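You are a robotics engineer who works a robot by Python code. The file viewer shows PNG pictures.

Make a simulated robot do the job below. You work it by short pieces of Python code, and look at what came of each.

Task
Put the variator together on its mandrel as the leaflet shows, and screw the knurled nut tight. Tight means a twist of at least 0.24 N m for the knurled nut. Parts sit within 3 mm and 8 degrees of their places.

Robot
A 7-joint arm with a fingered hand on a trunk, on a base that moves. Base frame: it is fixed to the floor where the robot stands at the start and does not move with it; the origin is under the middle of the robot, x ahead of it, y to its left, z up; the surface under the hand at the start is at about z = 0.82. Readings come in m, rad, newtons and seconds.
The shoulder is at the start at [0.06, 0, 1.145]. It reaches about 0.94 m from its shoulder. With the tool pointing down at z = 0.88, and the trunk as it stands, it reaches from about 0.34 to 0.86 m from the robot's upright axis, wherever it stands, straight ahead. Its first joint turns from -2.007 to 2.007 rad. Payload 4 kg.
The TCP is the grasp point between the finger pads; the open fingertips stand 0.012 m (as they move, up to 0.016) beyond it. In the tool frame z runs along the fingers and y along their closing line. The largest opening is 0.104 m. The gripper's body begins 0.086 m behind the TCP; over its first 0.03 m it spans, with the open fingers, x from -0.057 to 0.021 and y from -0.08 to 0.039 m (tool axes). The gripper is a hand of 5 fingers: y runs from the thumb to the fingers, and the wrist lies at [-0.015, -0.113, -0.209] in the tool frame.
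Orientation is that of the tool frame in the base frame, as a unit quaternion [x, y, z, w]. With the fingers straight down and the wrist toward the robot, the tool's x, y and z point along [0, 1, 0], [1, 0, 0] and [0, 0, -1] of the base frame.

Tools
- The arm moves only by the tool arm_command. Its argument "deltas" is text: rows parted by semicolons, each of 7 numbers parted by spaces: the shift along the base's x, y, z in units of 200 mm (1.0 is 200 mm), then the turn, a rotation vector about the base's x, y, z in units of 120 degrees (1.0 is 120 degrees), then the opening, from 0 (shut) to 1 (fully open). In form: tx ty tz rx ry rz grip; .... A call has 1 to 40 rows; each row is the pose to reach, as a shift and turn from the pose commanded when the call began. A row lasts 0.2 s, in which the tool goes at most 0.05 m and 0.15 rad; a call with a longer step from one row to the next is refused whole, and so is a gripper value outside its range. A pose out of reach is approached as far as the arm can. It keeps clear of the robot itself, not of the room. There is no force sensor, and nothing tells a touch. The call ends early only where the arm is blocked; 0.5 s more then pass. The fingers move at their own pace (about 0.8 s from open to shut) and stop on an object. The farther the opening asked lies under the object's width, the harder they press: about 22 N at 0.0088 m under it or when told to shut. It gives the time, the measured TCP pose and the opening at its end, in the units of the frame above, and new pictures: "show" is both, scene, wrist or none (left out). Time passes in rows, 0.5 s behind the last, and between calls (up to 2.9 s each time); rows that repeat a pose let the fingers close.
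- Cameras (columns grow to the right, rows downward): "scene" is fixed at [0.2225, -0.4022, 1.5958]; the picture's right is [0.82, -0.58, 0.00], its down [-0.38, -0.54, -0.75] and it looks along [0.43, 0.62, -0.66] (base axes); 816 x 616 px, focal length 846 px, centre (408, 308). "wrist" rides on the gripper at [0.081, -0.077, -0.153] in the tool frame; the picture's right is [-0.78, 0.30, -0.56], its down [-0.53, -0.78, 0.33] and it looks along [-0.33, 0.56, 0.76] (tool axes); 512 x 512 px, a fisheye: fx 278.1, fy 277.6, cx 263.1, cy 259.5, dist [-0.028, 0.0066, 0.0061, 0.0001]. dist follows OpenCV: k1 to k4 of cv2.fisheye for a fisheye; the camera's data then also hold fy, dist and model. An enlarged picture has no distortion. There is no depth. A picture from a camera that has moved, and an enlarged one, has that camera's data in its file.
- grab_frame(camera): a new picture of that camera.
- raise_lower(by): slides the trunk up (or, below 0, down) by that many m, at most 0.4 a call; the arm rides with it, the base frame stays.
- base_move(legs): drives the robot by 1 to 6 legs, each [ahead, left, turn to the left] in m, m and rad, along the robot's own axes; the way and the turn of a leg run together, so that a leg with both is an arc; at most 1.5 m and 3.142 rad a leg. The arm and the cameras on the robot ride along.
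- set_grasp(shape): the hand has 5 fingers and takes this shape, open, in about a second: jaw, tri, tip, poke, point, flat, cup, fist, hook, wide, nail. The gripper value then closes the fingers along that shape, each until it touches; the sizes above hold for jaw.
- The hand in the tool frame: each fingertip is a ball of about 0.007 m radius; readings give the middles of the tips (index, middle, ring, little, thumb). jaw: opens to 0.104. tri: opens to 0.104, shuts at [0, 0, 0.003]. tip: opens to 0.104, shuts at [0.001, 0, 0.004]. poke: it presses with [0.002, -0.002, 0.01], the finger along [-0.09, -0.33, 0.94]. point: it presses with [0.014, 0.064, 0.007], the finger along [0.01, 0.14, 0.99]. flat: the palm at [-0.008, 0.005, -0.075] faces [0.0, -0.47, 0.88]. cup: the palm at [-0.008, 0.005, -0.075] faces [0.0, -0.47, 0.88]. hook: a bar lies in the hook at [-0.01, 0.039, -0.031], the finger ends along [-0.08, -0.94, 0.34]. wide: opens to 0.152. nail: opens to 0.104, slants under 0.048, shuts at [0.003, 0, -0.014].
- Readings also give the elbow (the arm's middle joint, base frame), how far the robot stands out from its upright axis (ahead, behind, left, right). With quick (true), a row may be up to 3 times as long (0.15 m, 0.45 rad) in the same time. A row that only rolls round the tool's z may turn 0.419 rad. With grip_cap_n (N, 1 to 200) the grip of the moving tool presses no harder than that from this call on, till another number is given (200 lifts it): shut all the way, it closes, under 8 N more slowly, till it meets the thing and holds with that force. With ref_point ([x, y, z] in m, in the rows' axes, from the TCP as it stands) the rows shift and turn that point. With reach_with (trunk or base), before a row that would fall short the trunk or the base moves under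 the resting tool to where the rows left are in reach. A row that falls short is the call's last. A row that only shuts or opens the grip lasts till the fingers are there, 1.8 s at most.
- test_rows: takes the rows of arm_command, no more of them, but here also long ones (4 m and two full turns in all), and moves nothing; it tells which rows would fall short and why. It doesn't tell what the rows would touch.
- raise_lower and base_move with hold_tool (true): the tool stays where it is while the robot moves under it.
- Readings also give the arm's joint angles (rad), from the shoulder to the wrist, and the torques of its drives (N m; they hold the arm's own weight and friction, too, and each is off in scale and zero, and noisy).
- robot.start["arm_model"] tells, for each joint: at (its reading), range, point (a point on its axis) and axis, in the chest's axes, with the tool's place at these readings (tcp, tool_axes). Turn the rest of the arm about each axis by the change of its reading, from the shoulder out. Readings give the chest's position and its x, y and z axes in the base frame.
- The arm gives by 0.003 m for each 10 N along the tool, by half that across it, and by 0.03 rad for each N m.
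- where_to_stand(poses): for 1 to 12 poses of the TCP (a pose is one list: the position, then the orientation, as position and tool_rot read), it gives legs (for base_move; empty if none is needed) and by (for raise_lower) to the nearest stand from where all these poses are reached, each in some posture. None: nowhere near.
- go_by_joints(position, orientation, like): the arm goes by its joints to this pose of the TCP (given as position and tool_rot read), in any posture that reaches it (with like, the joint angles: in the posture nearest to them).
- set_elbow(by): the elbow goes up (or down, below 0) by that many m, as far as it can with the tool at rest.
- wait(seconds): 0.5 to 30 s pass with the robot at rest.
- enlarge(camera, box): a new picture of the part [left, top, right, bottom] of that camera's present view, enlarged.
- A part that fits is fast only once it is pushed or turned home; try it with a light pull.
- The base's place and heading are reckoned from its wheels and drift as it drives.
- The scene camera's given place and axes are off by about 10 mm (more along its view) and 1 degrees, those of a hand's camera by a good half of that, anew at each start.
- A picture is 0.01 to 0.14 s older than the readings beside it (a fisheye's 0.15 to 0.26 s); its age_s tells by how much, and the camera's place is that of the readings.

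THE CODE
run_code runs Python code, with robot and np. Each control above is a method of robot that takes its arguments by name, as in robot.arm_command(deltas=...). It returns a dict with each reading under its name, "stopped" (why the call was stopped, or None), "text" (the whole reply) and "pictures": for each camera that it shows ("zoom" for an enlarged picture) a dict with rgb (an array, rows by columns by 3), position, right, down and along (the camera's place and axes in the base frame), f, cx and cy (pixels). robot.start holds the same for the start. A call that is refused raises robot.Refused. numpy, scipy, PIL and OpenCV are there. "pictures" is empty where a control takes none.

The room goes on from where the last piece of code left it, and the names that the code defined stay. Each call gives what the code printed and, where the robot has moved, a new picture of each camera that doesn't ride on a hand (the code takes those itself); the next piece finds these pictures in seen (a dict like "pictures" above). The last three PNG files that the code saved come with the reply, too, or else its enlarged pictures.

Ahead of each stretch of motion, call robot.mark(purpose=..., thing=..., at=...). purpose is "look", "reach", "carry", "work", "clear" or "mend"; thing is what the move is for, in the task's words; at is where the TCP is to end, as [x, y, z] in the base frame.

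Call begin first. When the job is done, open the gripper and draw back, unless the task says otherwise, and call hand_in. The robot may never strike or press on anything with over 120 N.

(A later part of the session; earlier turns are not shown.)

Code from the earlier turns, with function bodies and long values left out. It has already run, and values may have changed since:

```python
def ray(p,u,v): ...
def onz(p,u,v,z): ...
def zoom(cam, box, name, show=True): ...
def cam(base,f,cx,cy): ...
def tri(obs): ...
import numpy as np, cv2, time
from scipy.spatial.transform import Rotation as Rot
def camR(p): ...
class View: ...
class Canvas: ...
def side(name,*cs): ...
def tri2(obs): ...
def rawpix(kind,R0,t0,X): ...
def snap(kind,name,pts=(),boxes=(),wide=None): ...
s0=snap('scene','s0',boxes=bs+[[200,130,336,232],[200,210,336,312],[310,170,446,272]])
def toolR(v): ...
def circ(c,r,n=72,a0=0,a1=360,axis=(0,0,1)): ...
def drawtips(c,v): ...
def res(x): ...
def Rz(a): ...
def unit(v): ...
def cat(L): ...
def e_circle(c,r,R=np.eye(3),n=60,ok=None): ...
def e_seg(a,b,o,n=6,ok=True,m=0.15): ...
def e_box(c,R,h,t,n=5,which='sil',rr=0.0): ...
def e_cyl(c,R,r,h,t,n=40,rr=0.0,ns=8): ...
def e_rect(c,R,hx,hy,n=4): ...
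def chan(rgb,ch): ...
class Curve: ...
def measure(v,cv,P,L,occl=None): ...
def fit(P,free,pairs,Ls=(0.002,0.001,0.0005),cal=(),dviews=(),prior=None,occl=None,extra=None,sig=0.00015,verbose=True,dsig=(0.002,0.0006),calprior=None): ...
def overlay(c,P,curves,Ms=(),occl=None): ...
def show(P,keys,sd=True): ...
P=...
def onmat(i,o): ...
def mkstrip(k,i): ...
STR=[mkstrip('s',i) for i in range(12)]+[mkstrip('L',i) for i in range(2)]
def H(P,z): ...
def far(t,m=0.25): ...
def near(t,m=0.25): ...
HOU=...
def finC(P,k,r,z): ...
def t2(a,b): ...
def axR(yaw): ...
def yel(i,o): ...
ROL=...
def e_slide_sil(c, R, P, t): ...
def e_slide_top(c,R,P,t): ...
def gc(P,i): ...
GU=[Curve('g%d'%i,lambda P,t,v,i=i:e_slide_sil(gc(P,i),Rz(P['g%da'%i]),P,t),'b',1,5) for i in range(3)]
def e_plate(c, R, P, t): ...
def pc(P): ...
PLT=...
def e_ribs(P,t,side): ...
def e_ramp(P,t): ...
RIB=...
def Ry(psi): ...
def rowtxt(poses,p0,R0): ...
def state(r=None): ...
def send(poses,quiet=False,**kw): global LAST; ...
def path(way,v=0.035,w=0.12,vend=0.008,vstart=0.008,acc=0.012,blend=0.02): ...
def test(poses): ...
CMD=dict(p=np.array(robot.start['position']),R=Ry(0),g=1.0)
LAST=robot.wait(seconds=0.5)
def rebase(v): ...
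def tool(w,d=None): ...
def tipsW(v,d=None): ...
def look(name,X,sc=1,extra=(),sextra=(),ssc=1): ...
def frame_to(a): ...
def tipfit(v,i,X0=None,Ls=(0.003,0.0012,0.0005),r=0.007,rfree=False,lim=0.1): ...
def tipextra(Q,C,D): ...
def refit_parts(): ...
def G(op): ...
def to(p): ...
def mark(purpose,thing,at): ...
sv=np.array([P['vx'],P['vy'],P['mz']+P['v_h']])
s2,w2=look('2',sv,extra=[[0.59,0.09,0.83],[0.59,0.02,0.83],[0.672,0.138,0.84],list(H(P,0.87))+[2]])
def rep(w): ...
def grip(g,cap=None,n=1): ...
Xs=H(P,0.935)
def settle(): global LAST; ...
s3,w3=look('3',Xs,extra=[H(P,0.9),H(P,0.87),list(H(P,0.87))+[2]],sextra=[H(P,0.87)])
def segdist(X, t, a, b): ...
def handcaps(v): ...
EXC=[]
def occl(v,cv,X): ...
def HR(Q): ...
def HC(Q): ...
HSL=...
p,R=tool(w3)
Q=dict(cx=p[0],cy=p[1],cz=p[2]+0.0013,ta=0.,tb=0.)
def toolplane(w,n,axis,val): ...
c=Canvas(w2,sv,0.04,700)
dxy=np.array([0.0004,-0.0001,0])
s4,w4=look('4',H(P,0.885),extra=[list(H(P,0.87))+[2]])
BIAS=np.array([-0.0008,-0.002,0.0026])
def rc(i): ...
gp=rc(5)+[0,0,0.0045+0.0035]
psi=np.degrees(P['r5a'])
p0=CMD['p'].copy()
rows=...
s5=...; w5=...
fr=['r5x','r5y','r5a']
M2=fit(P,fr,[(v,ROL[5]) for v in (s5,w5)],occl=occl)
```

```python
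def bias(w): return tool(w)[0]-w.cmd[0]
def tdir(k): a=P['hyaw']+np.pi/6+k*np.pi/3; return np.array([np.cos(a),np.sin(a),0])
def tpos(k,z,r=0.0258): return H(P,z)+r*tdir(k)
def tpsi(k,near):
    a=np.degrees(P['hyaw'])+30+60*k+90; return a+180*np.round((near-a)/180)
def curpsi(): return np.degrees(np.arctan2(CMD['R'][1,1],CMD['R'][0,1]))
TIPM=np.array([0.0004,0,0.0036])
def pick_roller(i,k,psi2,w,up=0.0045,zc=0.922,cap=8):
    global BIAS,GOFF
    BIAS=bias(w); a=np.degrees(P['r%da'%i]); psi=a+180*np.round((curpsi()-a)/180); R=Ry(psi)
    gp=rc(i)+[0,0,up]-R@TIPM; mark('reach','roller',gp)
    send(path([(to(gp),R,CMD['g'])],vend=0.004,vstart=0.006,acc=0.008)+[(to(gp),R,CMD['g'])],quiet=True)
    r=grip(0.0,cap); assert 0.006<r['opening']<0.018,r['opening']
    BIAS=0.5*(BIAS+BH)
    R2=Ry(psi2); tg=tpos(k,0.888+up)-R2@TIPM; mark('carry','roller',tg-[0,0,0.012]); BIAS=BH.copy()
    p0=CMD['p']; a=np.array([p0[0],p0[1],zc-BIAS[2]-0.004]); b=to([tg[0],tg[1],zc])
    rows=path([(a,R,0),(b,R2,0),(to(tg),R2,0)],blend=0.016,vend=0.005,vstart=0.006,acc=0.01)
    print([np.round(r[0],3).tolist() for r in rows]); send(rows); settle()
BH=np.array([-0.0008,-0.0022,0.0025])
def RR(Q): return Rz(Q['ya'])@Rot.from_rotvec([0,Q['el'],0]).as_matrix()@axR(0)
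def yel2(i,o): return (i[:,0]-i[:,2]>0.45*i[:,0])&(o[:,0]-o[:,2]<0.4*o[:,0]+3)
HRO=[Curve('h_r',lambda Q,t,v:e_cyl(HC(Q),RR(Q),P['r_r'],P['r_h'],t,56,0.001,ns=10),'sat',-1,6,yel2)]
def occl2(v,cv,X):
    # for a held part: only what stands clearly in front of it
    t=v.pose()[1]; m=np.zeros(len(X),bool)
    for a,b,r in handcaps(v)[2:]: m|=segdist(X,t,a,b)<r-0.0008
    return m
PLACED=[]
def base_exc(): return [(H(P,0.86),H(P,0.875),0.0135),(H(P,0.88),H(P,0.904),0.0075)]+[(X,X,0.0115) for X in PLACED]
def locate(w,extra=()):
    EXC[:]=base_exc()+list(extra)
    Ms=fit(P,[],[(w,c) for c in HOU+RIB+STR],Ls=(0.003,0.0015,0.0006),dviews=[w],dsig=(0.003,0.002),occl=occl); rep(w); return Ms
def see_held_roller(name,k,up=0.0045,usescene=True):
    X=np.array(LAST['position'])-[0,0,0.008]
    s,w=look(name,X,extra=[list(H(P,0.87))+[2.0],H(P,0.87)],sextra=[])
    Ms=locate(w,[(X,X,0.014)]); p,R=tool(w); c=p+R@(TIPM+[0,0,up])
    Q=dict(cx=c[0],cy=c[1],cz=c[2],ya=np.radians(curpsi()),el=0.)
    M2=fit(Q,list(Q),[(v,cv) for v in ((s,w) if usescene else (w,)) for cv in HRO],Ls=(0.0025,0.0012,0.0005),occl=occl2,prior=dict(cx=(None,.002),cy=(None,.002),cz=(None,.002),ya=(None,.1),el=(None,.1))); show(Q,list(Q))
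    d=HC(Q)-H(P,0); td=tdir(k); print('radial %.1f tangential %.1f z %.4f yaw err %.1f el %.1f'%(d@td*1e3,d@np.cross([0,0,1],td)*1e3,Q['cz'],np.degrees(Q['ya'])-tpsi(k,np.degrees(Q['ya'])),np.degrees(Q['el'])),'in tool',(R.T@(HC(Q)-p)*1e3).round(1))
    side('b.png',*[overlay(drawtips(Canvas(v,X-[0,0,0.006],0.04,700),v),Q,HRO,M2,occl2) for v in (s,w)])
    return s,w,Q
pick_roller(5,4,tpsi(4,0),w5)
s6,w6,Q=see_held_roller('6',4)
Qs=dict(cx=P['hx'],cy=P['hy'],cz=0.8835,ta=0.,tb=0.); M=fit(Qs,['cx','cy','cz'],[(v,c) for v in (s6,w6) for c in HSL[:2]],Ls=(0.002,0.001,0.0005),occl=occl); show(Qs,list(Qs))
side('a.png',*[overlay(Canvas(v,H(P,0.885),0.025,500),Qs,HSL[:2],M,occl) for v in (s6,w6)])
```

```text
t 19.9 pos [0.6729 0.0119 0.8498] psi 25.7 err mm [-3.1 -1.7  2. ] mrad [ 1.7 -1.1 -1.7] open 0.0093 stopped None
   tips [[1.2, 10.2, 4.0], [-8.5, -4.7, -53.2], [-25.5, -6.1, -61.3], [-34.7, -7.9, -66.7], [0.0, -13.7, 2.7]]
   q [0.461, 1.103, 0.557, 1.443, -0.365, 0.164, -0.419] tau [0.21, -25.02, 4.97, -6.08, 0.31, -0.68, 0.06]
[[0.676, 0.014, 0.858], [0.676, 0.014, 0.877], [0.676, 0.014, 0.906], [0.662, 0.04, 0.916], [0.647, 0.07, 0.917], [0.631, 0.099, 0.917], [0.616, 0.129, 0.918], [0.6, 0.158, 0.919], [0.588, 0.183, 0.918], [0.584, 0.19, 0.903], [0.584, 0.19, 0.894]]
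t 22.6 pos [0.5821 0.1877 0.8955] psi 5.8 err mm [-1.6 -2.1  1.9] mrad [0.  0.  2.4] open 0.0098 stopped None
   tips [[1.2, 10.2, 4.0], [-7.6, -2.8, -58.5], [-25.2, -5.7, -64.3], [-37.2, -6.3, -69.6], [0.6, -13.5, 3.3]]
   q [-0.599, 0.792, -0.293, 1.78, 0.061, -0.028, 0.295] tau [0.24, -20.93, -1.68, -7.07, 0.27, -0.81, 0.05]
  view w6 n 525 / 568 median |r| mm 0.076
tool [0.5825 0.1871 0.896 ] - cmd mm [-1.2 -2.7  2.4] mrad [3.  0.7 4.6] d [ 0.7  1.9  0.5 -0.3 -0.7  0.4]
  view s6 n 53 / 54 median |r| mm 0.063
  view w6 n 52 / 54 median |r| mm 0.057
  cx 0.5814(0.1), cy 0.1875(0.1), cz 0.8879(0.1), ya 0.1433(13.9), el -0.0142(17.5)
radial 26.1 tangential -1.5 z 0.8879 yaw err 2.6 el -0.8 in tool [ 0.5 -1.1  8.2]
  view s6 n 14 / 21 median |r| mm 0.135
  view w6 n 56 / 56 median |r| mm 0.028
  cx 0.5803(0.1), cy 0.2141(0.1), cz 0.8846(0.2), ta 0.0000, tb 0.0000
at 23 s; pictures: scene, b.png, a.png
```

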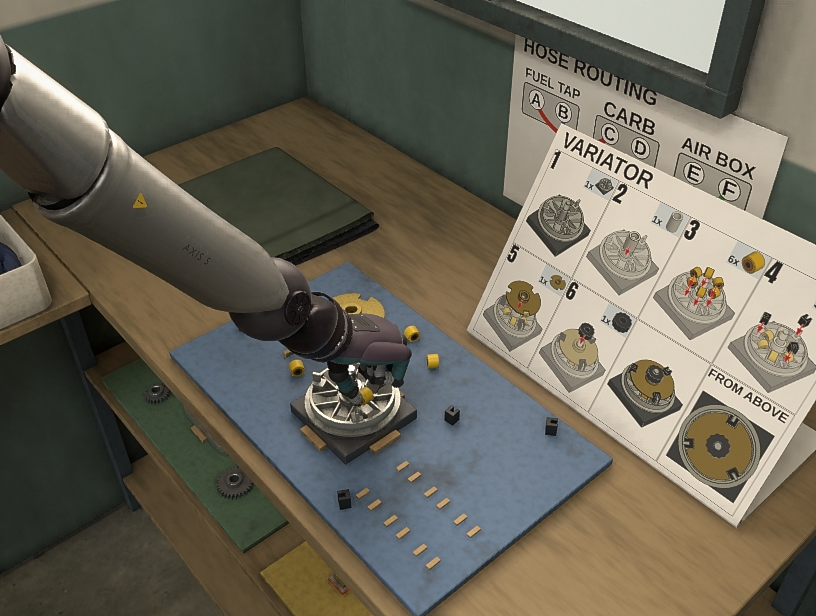

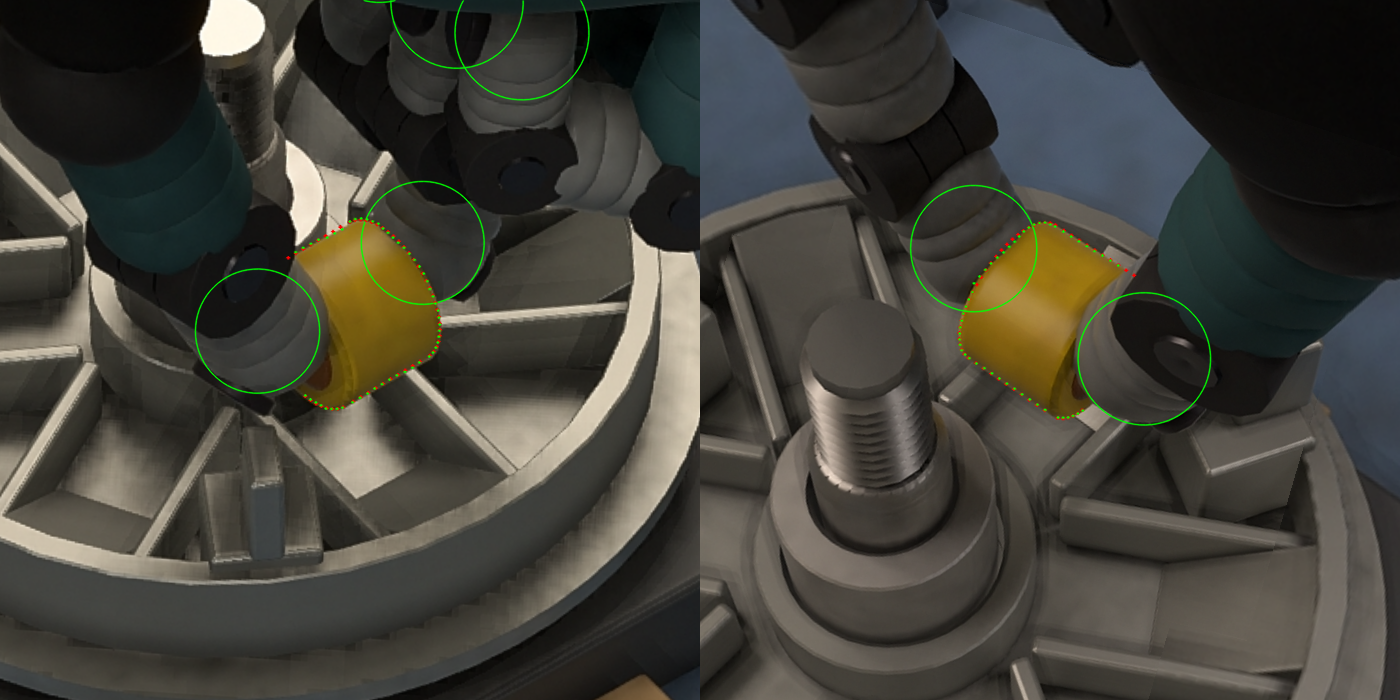

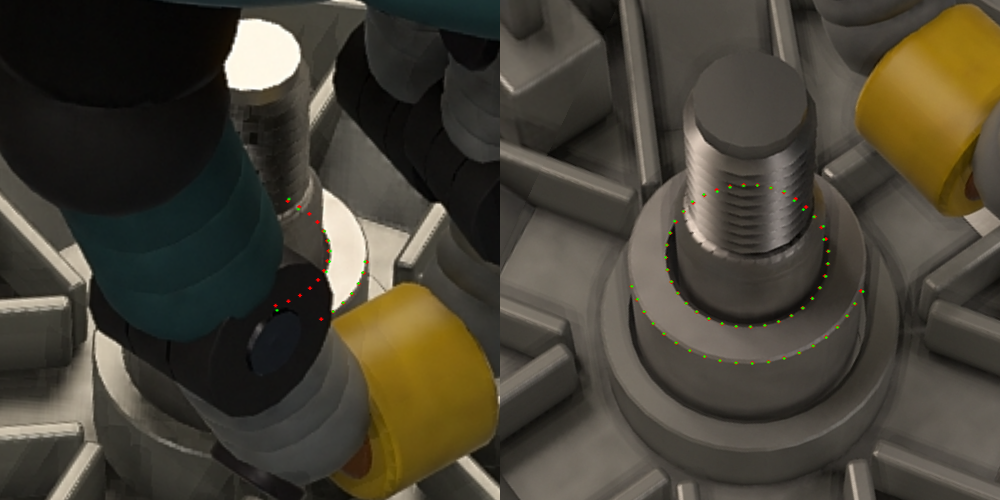

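```python
def place_roller(Q,k,z=0.877,r=0.0255):
    c=HC(Q); dpsi=np.radians(tpsi(k,np.degrees(Q['ya'])))-Q['ya']; D=Rz(dpsi)
    tcp=tool(W_)[0]; goal=tpos(k,z,r); newtcp=goal+D@(tcp-c); d=newtcp-tcp; p0=CMD['p'].copy(); R=D@CMD['R']
    mark('carry','roller',newtcp)
    rows=[(p0+[d[0],d[1],d[2]*0.3],R,0),(p0+[d[0],d[1],d[2]*0.72],R,0),(p0+d,R,0)]
    send(rows,quiet=False)
def goto_roller(i,psi_near,up=0.0045,zc=0.93,rel=0.018,hov=0.019):
    global BIAS
    mark('clear','roller',CMD['p']+BIAS+[0,0,0.04]); grip(G(rel))
    a=np.degrees(P['r%da'%i]); psi=a+180*np.round((psi_near-a)/180); R=Ry(psi); gp=rc(i)+[0,0,up]-R@TIPM
    mark('reach','roller',gp); p0=CMD['p'].copy(); BIAS=BH.copy()
    rows=path([(p0+[0,0,0.012],CMD['R'],G(rel)),([p0[0],p0[1],zc-BIAS[2]],CMD['R'],G(0.025)),(to([gp[0],gp[1],zc-0.012]),R,G(0.025)),(to(gp+[0,0,hov]),R,G(0.025))],blend=0.016,vstart=0.006,acc=0.01,vend=0.005)
    print([np.round(r[0],3).tolist() for r in rows]); send(rows); settle()
def see_roller(name,i,usescene=True):
    X=rc(i)+[0,0,0.01]
    s,w=look(name,X,extra=[list(H(P,0.87))+[1.6]],sextra=[H(P,0.87)])
    EXC[:]=base_exc()
    others=[ROL[j] for j in TODO if j!=i]
    Ms=fit(P,[],[(w,c) for c in HOU+STR+ROL[i:i+1]+others+PLT[:1]],Ls=(0.003,0.0015,0.0006),dviews=[w],dsig=(0.002,0.0015),occl=occl); rep(w)
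    fr=['r%d%s'%(i,k) for k in 'xya']; show(P,fr,False); M2=fit(P,fr,[(v,ROL[i]) for v in ((s,w) if usescene else (w,))],occl=occl); show(P,fr)
    side('b.png',*[overlay(drawtips(Canvas(v,X,0.04,600),v),P,[ROL[i]],M2,occl) for v in (s,w)])
    side('a.png',*[Canvas(v,H(P,0.875),0.055,600) for v in (s,w)])
    return s,w
W_=w6; TODO=[0,1,2,3,4]
place_roller(Q,4); PLACED.append(tpos(4,0.8703))
goto_roller(4,-29,zc=0.925)
s7,w7=see_roller('7',4)
```

```text
t 24.2 pos [0.5823 0.1905 0.885 ] psi 3.1 err mm [-2.8 -0.   2.3] mrad [1.3 4.3 1. ] open 0.0098 stopped None
   tips [[1.2, 10.2, 4.0], [-7.6, -2.8, -58.5], [-25.2, -5.7, -64.3], [-37.2, -6.3, -69.6], [0.6, -13.5, 3.3]]
   q [-0.654, 0.834, -0.349, 1.765, 0.106, -0.026, 0.333] tau [0.04, -20.99, -2.63, -6.45, 0.16, -0.71, 0.04]
t 25.1 pos [0.5831 0.1896 0.8845] psi 3.1 err mm [-2.  -0.9  1.8] mrad [1.3 4.3 1. ] open 0.015 stopped None
   tips [[1.1, 13.5, 4.3], [-7.6, -2.8, -58.5], [-25.2, -5.7, -64.3], [-37.4, -7.2, -70.5], [-0.3, -17.0, 2.8]]
   q [-0.654, 0.836, -0.349, 1.763, 0.106, -0.023, 0.333] tau [0.08, -21.51, -3.03, -6.1, 0.18, -0.66, 0.11]
[[0.585, 0.191, 0.892], [0.585, 0.191, 0.911], [0.602, 0.196, 0.921], [0.626, 0.203, 0.919], [0.651, 0.21, 0.916], [0.675, 0.218, 0.914], [0.699, 0.225, 0.911], [0.71, 0.228, 0.892], [0.71, 0.228, 0.875], [0.71, 0.228, 0.866]]
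t 27.6 pos [0.7084 0.2256 0.8679] psi -29.1 err mm [-1.1 -2.8  2. ] mrad [3.4 2.  1.6] open 0.0241 stopped None
   tips [[-0.4, 20.6, 4.4], [-8.5, -3.5, -47.2], [-24.5, -7.0, -54.3], [-36.9, -7.1, -63.1], [-0.9, -19.6, 2.6]]
   q [-0.812, 1.288, -0.764, 1.051, 0.248, 0.613, 0.99] tau [0.43, -27.28, -5.8, -6.28, -0.23, -0.53, 0.09]
  view w7 n 489 / 638 median |r| mm 0.054
tool [0.7092 0.2246 0.8681] - cmd mm [-0.3 -3.8  2.1] mrad [2.5 1.3 1.5] d [-0.1 -1.2  0.5  0.5 -0.2 -0.1]
  r4x 0.7089, r4y 0.2266, r4a -0.5090
  view s7 n 45 / 56 median |r| mm 0.031
  view w7 n 39 / 47 median |r| mm 0.027
  r4x 0.7090(0.1), r4y 0.2266(0.1), r4a -0.5163(10.9)
at 28 s; pictures: scene, b.png, a.png
```

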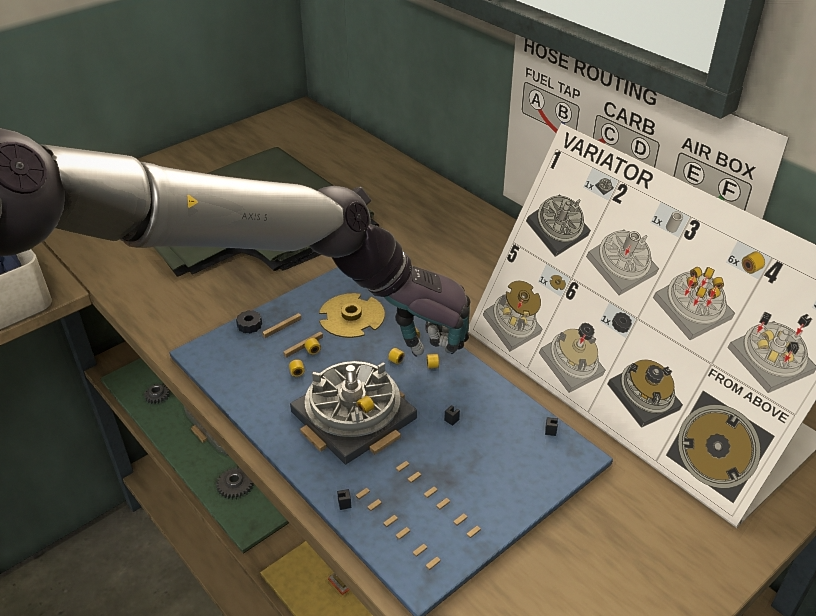

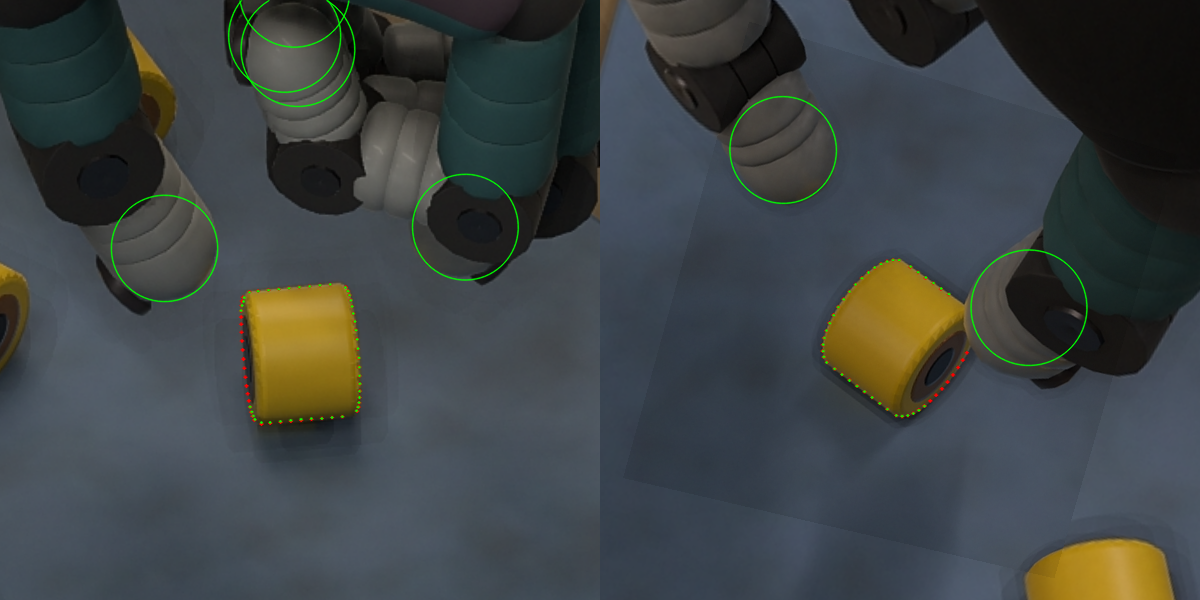

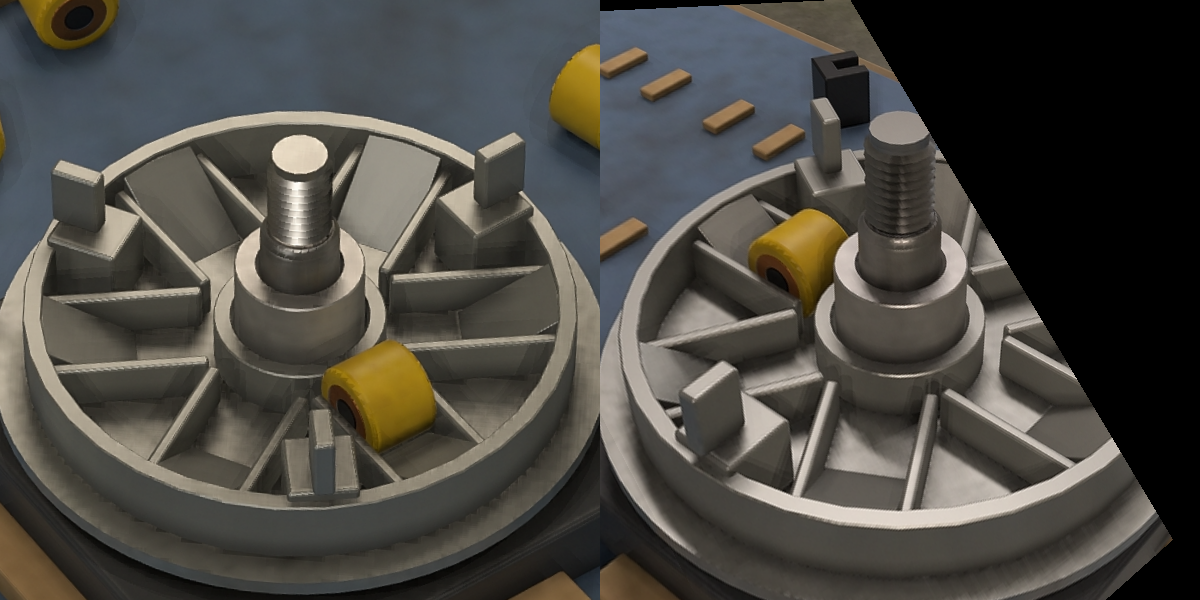

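```python
def check_roller(k,views):
    c=tpos(k,0.8703); Q=dict(cx=c[0],cy=c[1],cz=c[2],ya=np.radians(tpsi(k,0)),el=0.)
    def up(Q,t,v):
        X,T,O,ok=e_cyl(HC(Q),RR(Q),P['r_r'],P['r_h'],t,56,0.001,ns=10); return X,T,O,ok&(X[:,2]>0.869)
    cv=Curve('h_r',up,'sat',-1,6,yel2)
    M=fit(Q,list(Q),[(v,cv) for v in views],Ls=(0.002,0.001,0.0005),occl=occl2,verbose=False,prior=dict(cx=(None,.003),cy=(None,.003),cz=(None,.003),ya=(None,.1),el=(None,.1)))
    d=HC(Q)-H(P,0); td=tdir(k); print('track',k,'radial %.1f tangential %.1f z %.4f yaw err %.1f el %.1f'%(d@td*1e3,d@np.cross([0,0,1],td)*1e3,Q['cz'],np.degrees(Q['ya'])-tpsi(k,np.degrees(Q['ya'])),np.degrees(Q['el'])),'n',[len(m['idx']) for m in M])
    return Q
check_roller(4,(s7,w7))
TIPM=np.array([0.0005,-0.0011,0.0036]); BH=np.array([-0.0012,-0.0025,0.0024])
pick_roller(4,1,tpsi(1,0),w7,zc=0.918); TODO.remove(4)
s8,w8,Q=see_held_roller('8',1)
```

```text
track 4 radial 25.0 tangential -0.2 z 0.8705 yaw err -1.0 el 0.9 n [41, 33]
t 30.6 pos [0.7083 0.2268 0.8496] psi -29.6 err mm [-1.7 -2.6  2.3] mrad [ 3.5  2.  -0.1] open 0.0091 stopped None
   tips [[0.5, 9.7, 4.1], [-8.2, -3.1, -53.3], [-24.7, -7.0, -61.1], [-35.8, -8.3, -66.8], [0.1, -14.3, 4.2]]
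   q [-0.81, 1.33, -0.764, 1.026, 0.251, 0.607, 1.019] tau [0.25, -27.77, -5.76, -5.97, -0.3, -0.25, 0.07]
[[0.71, 0.229, 0.858], [0.71, 0.229, 0.877], [0.708, 0.23, 0.906], [0.684, 0.232, 0.912], [0.659, 0.234, 0.913], [0.635, 0.236, 0.914], [0.61, 0.239, 0.915], [0.59, 0.241, 0.915], [0.58, 0.241, 0.903], [0.58, 0.241, 0.894]]
t 33.1 pos [0.5782 0.2395 0.896 ] psi 5.6 err mm [-2.  -2.   2.3] mrad [-4.3  1.2 -0.4] open 0.0096 stopped None
   tips [[0.5, 9.7, 4.1], [-8.2, -1.8, -58.1], [-25.1, -4.5, -64.8], [-37.1, -4.9, -71.1], [0.1, -14.3, 4.2]]
   q [-0.78, 0.843, -0.401, 1.709, 0.075, 0.049, 0.422] tau [0.81, -21.37, -2.63, -7.35, 0.28, -0.72, 0.16]
  view w8 n 236 / 248 median |r| mm 0.089
tool [0.5796 0.239  0.8962] - cmd mm [-0.5 -2.5  2.5] mrad [-0.9  3.7 -0.8] d [ 0.9  1.3  1.1  0.5 -0.4  0.2]
  view s8 n 40 / 56 median |r| mm 0.08
  view w8 n 49 / 55 median |r| mm 0.045
  cx 0.5782(0.1), cy 0.2384(0.1), cz 0.8883(0.1), ya 0.1296(16.0), el 0.0229(19.8)
radial 24.8 tangential -0.3 z 0.8883 yaw err 1.8 el 1.3 in tool [-0.5 -1.4  7.9]
at 34 s; pictures: scene, b.png
```

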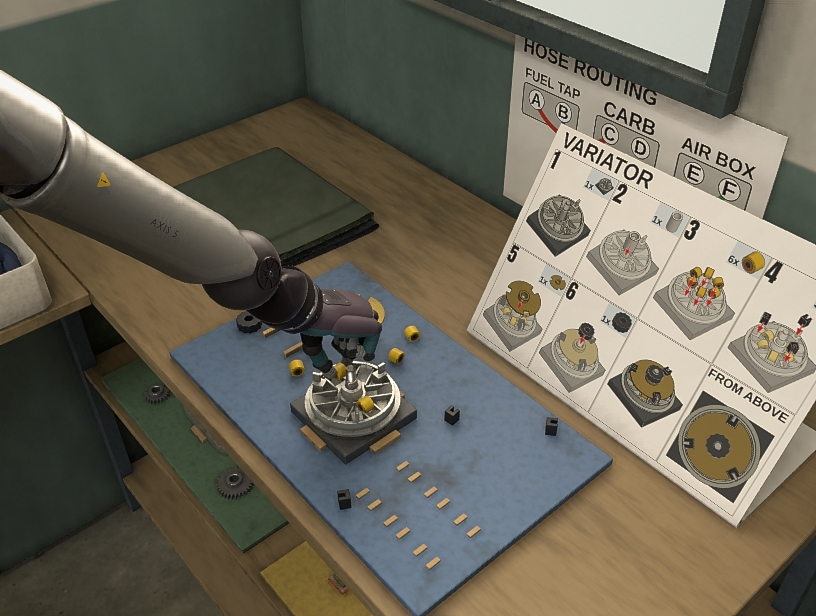

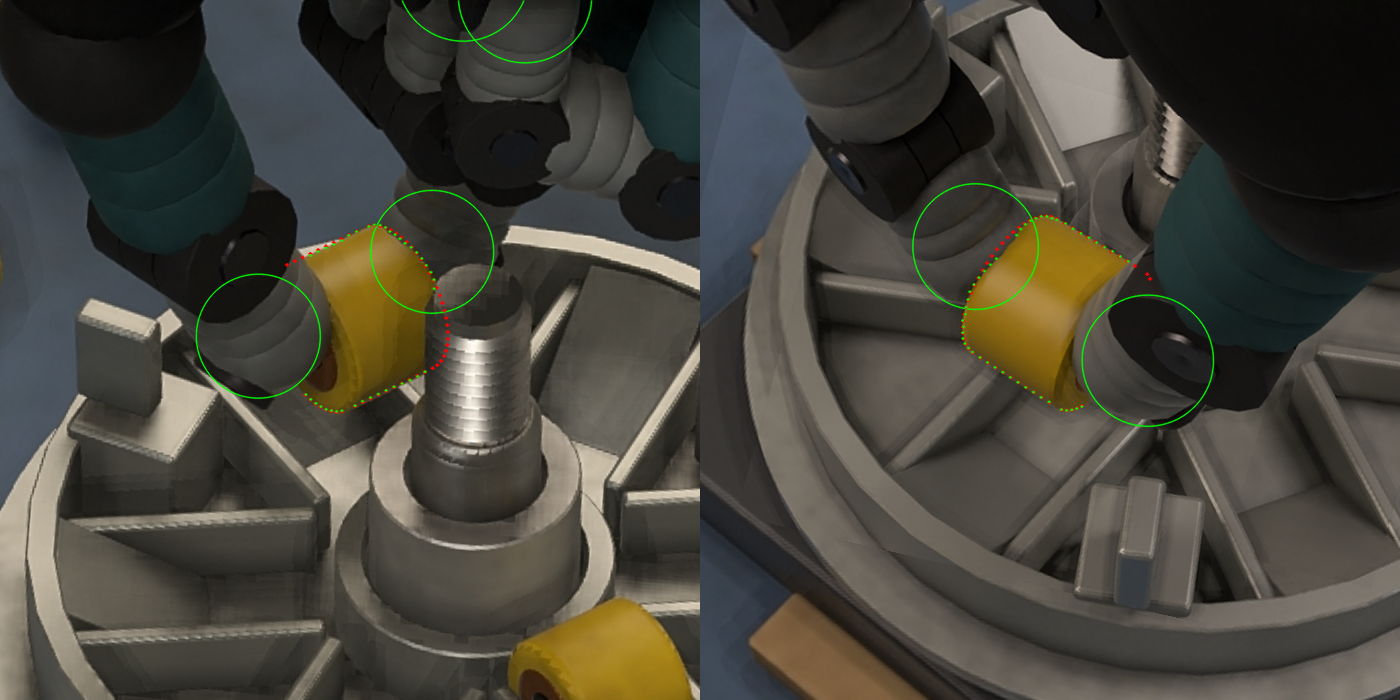

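```python
W_=w8; place_roller(Q,1); PLACED.append(tpos(1,0.8703))
goto_roller(3,80,zc=0.922)
s9,w9=see_roller('9',3)
check_roller(1,(s9,w9))
```

```text
t 34.7 pos [0.5789 0.2408 0.886 ] psi 4.0 err mm [-0.9 -1.3  3.6] mrad [-2.9  2.7  3. ] open 0.0103 stopped None
   tips [[0.5, 9.7, 4.1], [-8.2, -1.8, -58.1], [-24.9, -3.8, -64.1], [-37.1, -4.9, -71.1], [1.0, -13.8, 2.8]]
   q [-0.808, 0.878, -0.428, 1.696, 0.099, 0.045, 0.452] tau [0.0, -21.55, -2.41, -6.87, 0.23, -0.73, 0.06]
t 35.8 pos [0.579  0.2409 0.8861] psi 4.1 err mm [-0.8 -1.2  3.7] mrad [-2.9  2.7  4.3] open 0.0179 stopped None
   tips [[0.4, 13.4, 3.8], [-8.2, -1.8, -58.1], [-24.9, -3.8, -64.1], [-37.1, -4.9, -71.1], [0.3, -16.6, 1.5]]
   q [-0.808, 0.878, -0.428, 1.698, 0.099, 0.044, 0.452] tau [-0.41, -22.03, -2.64, -6.15, 0.25, -0.48, 0.03]
[[0.58, 0.242, 0.893], [0.58, 0.242, 0.912], [0.591, 0.246, 0.919], [0.603, 0.25, 0.918], [0.615, 0.254, 0.917], [0.627, 0.258, 0.916], [0.639, 0.262, 0.915], [0.651, 0.266, 0.913], [0.663, 0.27, 0.912], [0.675, 0.273, 0.911], [0.687, 0.277, 0.91], [0.7, 0.281, 0.909], [0.712, 0.285, 0.908], [0.72, 0.288, 0.894], [0.72, 0.288, 0.875], [0.72, 0.288, 0.866]]
t 39.7 pos [0.7175 0.2856 0.8671] psi 80.4 err mm [-2.2 -2.4  1.1] mrad [-0.2 -2.   2. ] open 0.0242 stopped None
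   tips [[0.0, 20.1, 3.8], [-9.3, -3.6, -48.5], [-24.3, -7.4, -56.4], [-37.8, -8.6, -60.3], [-0.2, -21.0, 2.7]]
   q [-0.052, 1.504, 0.894, 0.52, -0.316, 0.99, -1.199] tau [-0.23, -29.65, 4.13, -6.26, 0.9, -0.15, 0.06]
  view w9 n 354 / 653 median |r| mm 0.123
tool [0.7195 0.2844 0.8672] - cmd mm [-0.1 -3.6  1.2] mrad [-1.6  0.3  3.9] d [-0.2  1.1  3.5  0.8 -0.7  0.4]
  r3x 0.7178, r3y 0.2845, r3a 1.4005
  view s9 n 40 / 40 median |r| mm 0.044
  view w9 n 41 / 49 median |r| mm 0.041
  r3x 0.7178(0.1), r3y 0.2845(0.1), r3a 1.4057(16.1)
track 1 radial 26.1 tangential 0.4 z 0.8690 yaw err -1.5 el -0.8 n [2, 48]
at 40 s; pictures: scene, b.png, a.png
```

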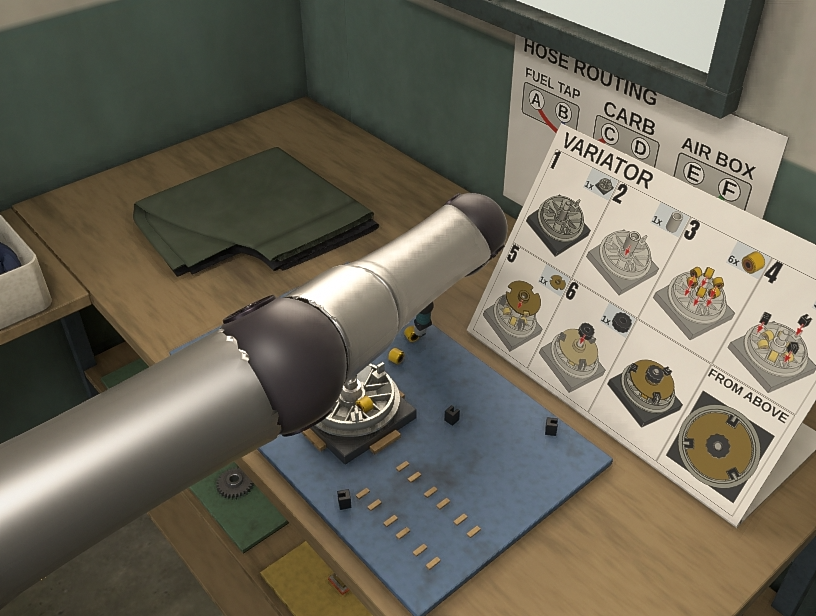

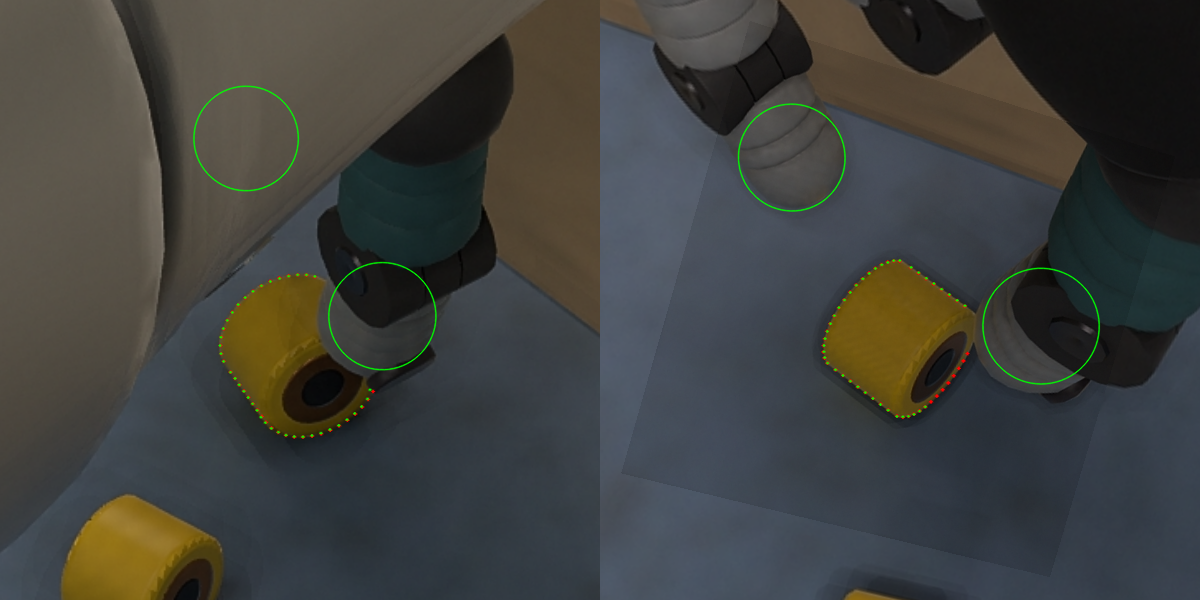

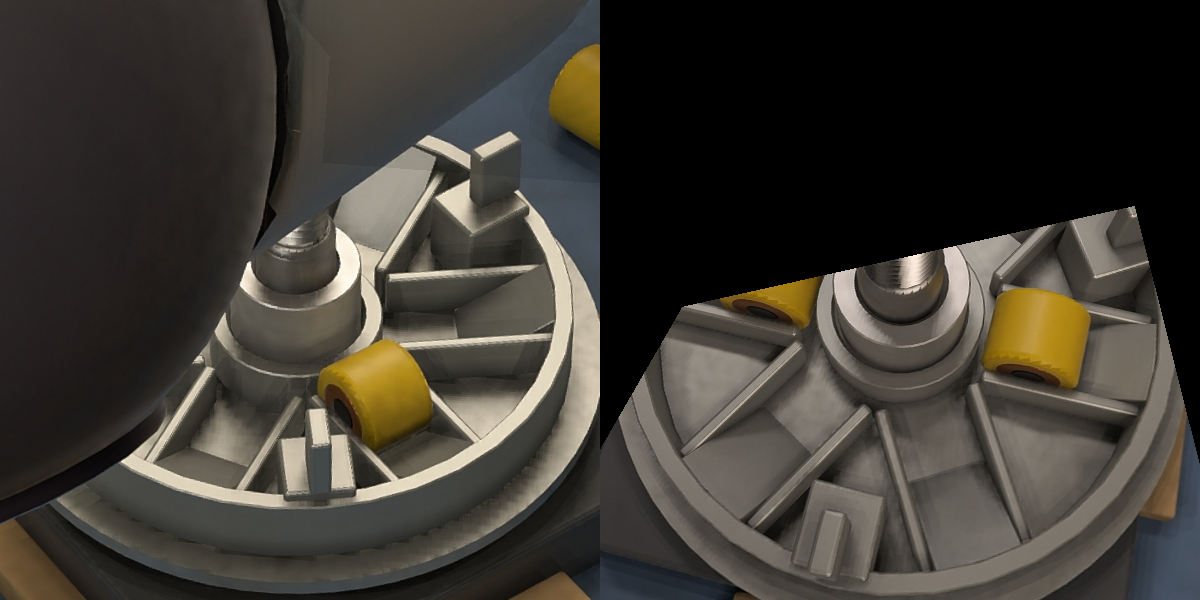

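```python
def housing(views,upd=True,verbose=False):
    Q=dict(P); EXC[:]=base_exc()+[(np.array(LAST['position'])-[0,0,.008],)*2+(0.013,)]
    fr=['hx','hy','hyaw']
    return Q,fr
def fit_housing(v,excl=(),upd=True):
    EXC[:]=base_exc()+list(excl); old=np.array([P['hx'],P['hy'],P['hyaw']]); Q=dict(P)
    Ms=fit(Q,['hx','hy','hyaw'],[(v,c) for c in HOU+RIB],Ls=(0.0012,0.0006),occl=occl)
    new=np.array([Q['hx'],Q['hy'],Q['hyaw']]); print('housing',v.name,new.round(5),'shift mm/mrad',((new-old)*1e3).round(2))
    if upd: P.update(hx=new[0],hy=new[1],hyaw=new[2])
    return Ms
for v in (s0,s3,s6,s7,s8,s9): fit_housing(v,upd=False)
```

```text
view s0 n 611 / 656 median |r| mm 0.06
housing s0 [0.58036 0.21368 0.09847] shift mm/mrad [ 0.02 -0.01  0.46]
  view s3 n 562 / 643 median |r| mm 0.068
housing s3 [0.58037 0.21368 0.09853] shift mm/mrad [ 0.03 -0.01  0.52]
  view s6 n 309 / 334 median |r| mm 0.071
housing s6 [0.58036 0.21372 0.09965] shift mm/mrad [0.03 0.03 1.64]
  view s7 n 609 / 656 median |r| mm 0.064
housing s7 [0.58038 0.21372 0.09842] shift mm/mrad [0.04 0.03 0.41]
  view s8 n 481 / 560 median |r| mm 0.067
housing s8 [0.58038 0.21371 0.09893] shift mm/mrad [0.04 0.02 0.92]
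  view s9 n 375 / 609 median |r| mm 0.063
housing s9 [0.57984 0.21422 0.1    ] shift mm/mrad [-0.5   0.53  1.99]
at 40 s; pictures: none, as the robot has not moved
```

```python
fit_housing(s9); EXC[:]=base_exc()
fit(P,[],[(w9,c) for c in HOU+STR+[ROL[j] for j in (0,1,2,3)]+PLT[:1]],Ls=(0.0015,0.0006),dviews=[w9],dsig=(0.002,0.0015),occl=occl); rep(w9)
pick_roller(3,5,tpsi(5,65),w9,zc=0.92); TODO.remove(3)
def see_held_roller(name,k,up=0.0045,usescene=True):
    X=np.array(LAST['position'])-[0,0,0.008]
    s,w=look(name,X,extra=[list(H(P,0.87))+[2.0],H(P,0.87)],sextra=[H(P,0.87)])
    Ms=locate(w,[(X,X,0.014)]); p,R=tool(w); c=p+R@(TIPM+[0,0,up])
    Q=dict(cx=c[0],cy=c[1],cz=c[2],ya=np.radians(curpsi()),el=0.)
    M2=fit(Q,list(Q),[(v,cv) for v in ((s,w) if usescene else (w,)) for cv in HRO],Ls=(0.0025,0.0012,0.0005),occl=occl2,prior=dict(cx=(None,.002),cy=(None,.002),cz=(None,.002),ya=(None,.1),el=(None,.1))); show(Q,list(Q))
    d=HC(Q)-H(P,0); td=tdir(k); print('radial %.1f tangential %.1f z %.4f yaw err %.1f el %.1f'%(d@td*1e3,d@np.cross([0,0,1],td)*1e3,Q['cz'],np.degrees(Q['ya'])-tpsi(k,np.degrees(Q['ya'])),np.degrees(Q['el'])),'in tool',(R.T@(HC(Q)-p)*1e3).round(1))
    side('b.png',*[overlay(drawtips(Canvas(v,X-[0,0,0.006],0.04,700),v),Q,HRO,M2,occl2) for v in (s,w)])
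    return s,w,Q
s10,w10,Q=see_held_roller('10',5)
```

```text
view s9 n 375 / 609 median |r| mm 0.063
housing s9 [0.57984 0.21422 0.1    ] shift mm/mrad [-0.5   0.53  1.99]
  view w9 n 350 / 653 median |r| mm 0.077
tool [0.7193 0.2844 0.8674] - cmd mm [-0.3 -3.6  1.4] mrad [-2.4 -0.4  0.2] d [-1.   0.4 -0.2  0.6 -0.7  0.7]
t 42.7 pos [0.7183 0.2861 0.8479] psi 80.4 err mm [-0.5 -3.  -0.1] mrad [-2.   0.2 -3.2] open 0.0079 stopped None
   tips [[1.5, 11.5, 4.6], [-9.0, -2.6, -53.5], [-25.8, -6.6, -62.0], [-36.7, -8.3, -66.3], [-0.7, -13.1, 4.1]]
   q [-0.066, 1.541, 0.892, 0.489, -0.314, 0.981, -1.218] tau [0.2, -30.78, 4.31, -5.87, 0.94, -0.17, 0.08]
[[0.719, 0.289, 0.858], [0.719, 0.289, 0.878], [0.717, 0.288, 0.907], [0.692, 0.269, 0.915], [0.664, 0.25, 0.916], [0.637, 0.23, 0.916], [0.614, 0.213, 0.917], [0.605, 0.207, 0.903], [0.605, 0.207, 0.894]]
t 45.0 pos [0.6037 0.2053 0.8973] psi 65.9 err mm [-1.8 -1.6  3.6] mrad [-0.3  8.2  2.5] open 0.0078 stopped None
   tips [[1.5, 11.5, 4.6], [-7.1, -2.1, -59.0], [-26.2, -4.6, -65.9], [-37.2, -5.3, -70.4], [-0.7, -13.1, 4.1]]
   q [0.321, 1.093, 0.806, 1.464, -0.276, 0.447, -0.902] tau [-0.03, -23.18, 6.22, -5.26, 0.41, -0.47, 0.09]
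  view w10 n 469 / 513 median |r| mm 0.073
tool [0.6043 0.2049 0.8974] - cmd mm [-1.1 -2.   3.7] mrad [-1.4  8.6  1.7] d [-1.2  1.6 -0.5  0.2 -0.5 -0. ]
  view s10 n 14 / 14 median |r| mm 0.035
  view w10 n 54 / 55 median |r| mm 0.051
  cx 0.6031(0.2), cy 0.2052(0.1), cz 0.8903(0.3), ya 1.1826(16.6), el 0.0311(23.2)
radial 24.9 tangential 1.3 z 0.8903 yaw err 2.0 el 1.8 in tool [ 1.2 -0.3  7.2]
at 45 s; pictures: scene, b.png
```

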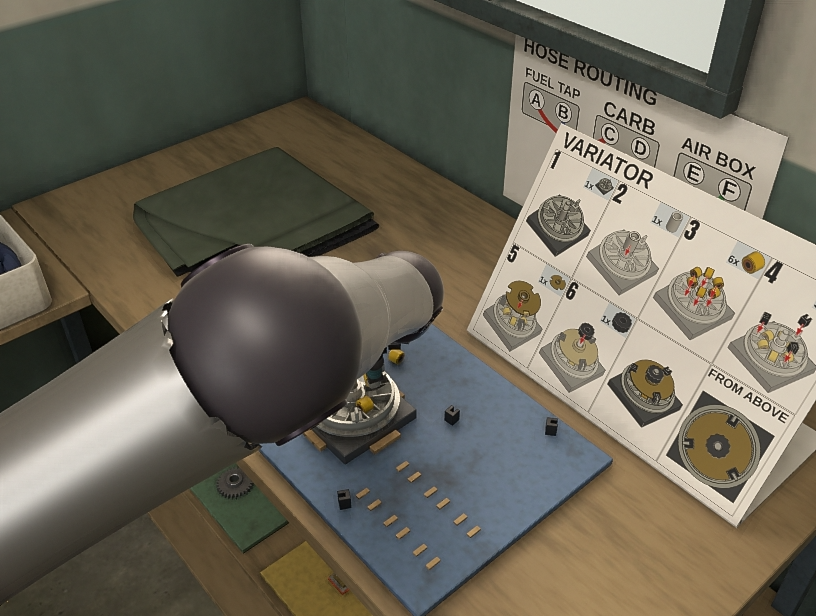

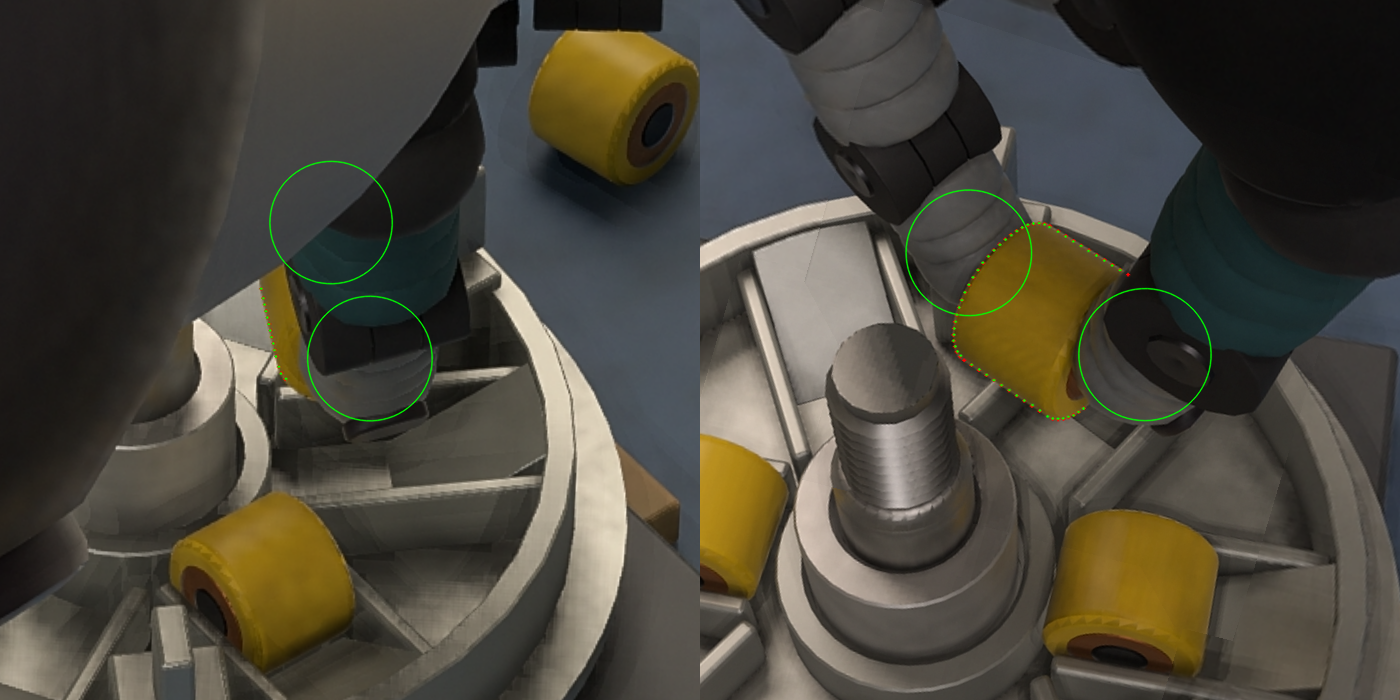

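```python
W_=w10; place_roller(Q,5,z=0.878,r=0.0252); PLACED.append(tpos(5,0.8703))
BH=np.array([-0.0012,-0.0025,0.0028])
goto_roller(1,80,up=0.0062,zc=0.935,rel=0.017,hov=0.016)
s11,w11=see_roller('11',1)
fit_housing(s11,upd=False); check_roller(5,(s11,w11))
u=np.array([np.cos(P['r1a']),np.sin(P['r1a']),0]); nS=Rz(P['s_yaw'])[:,1]
print('strip near/far edge from roller centre',(np.array([P['L1x'],P['L1y'],0])-rc(1))@nS-P['L_hw'],(np.array([P['L1x'],P['L1y'],0])-rc(1))@nS+P['L_hw'],'strip h',P['L_h'])
```

```text
t 46.4 pos [0.6039 0.2036 0.8842] psi 63.8 err mm [-1.3 -2.   2.8] mrad [ 1.  -4.3  1. ] open 0.0067 stopped None
   tips [[1.5, 11.5, 4.6], [-7.1, -2.1, -59.0], [-25.3, -4.5, -65.6], [-37.2, -5.3, -70.4], [0.1, -12.5, 2.9]]
   q [0.311, 1.098, 0.777, 1.487, -0.278, 0.386, -0.878] tau [-0.32, -22.34, 6.16, -6.08, 0.35, -0.55, 0.06]
t 47.8 pos [0.6023 0.2041 0.8839] psi 63.8 err mm [-2.9 -1.5  2.5] mrad [-0.5 -1.9  1. ] open 0.0176 stopped None
   tips [[0.9, 13.6, 2.8], [-7.1, -2.1, -59.0], [-25.3, -4.5, -65.6], [-37.2, -5.3, -70.4], [0.0, -16.4, 3.3]]
   q [0.311, 1.1, 0.777, 1.487, -0.278, 0.386, -0.878] tau [0.02, -23.33, 6.82, -7.52, 0.4, -1.09, 0.01]
[[0.605, 0.206, 0.891], [0.605, 0.206, 0.909], [0.605, 0.216, 0.931], [0.603, 0.248, 0.929], [0.602, 0.279, 0.926], [0.601, 0.311, 0.923], [0.599, 0.341, 0.915], [0.599, 0.344, 0.89], [0.599, 0.344, 0.873], [0.599, 0.344, 0.864]]
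t 50.4 pos [0.5994 0.3416 0.8655] psi 82.8 err mm [ 0.1 -2.5  1.2] mrad [-3.9  2.3  1.2] open 0.0237 stopped None
   tips [[0.1, 20.3, 4.2], [-8.3, -3.8, -47.1], [-24.8, -7.0, -55.5], [-36.1, -7.3, -61.4], [0.7, -20.5, 2.8]]
   q [0.016, 1.283, 0.833, 1.152, -0.321, 0.611, -1.014] tau [-0.11, -26.04, 6.13, -6.29, 0.6, -0.42, 0.09]
  view w11 n 433 / 620 median |r| mm 0.07
tool [0.599  0.3417 0.8663] - cmd mm [-0.3 -2.4  2. ] mrad [-3.5  0.1  2. ] d [ 0.1 -0.2  1.1  0.1 -0.4 -1. ]
  r1x 0.5974, r1y 0.3406, r1a 1.4435
  view w11 n 29 / 45 median |r| mm 0.035
  r1x 0.5973(0.1), r1y 0.3405(0.1), r1a 1.4395(24.9)
  view s11 n 592 / 640 median |r| mm 0.077
housing s11 [0.57984 0.21421 0.10073] shift mm/mrad [ 0.01 -0.01  0.74]
track 5 radial 25.5 tangential -0.3 z 0.8704 yaw err -1.3 el 0.9 n [50, 9]
strip near/far edge from roller centre 0.012813242134469348 0.018255850658738564 strip h 0.0074704184124408
at 51 s; pictures: scene, b.png, a.png
```

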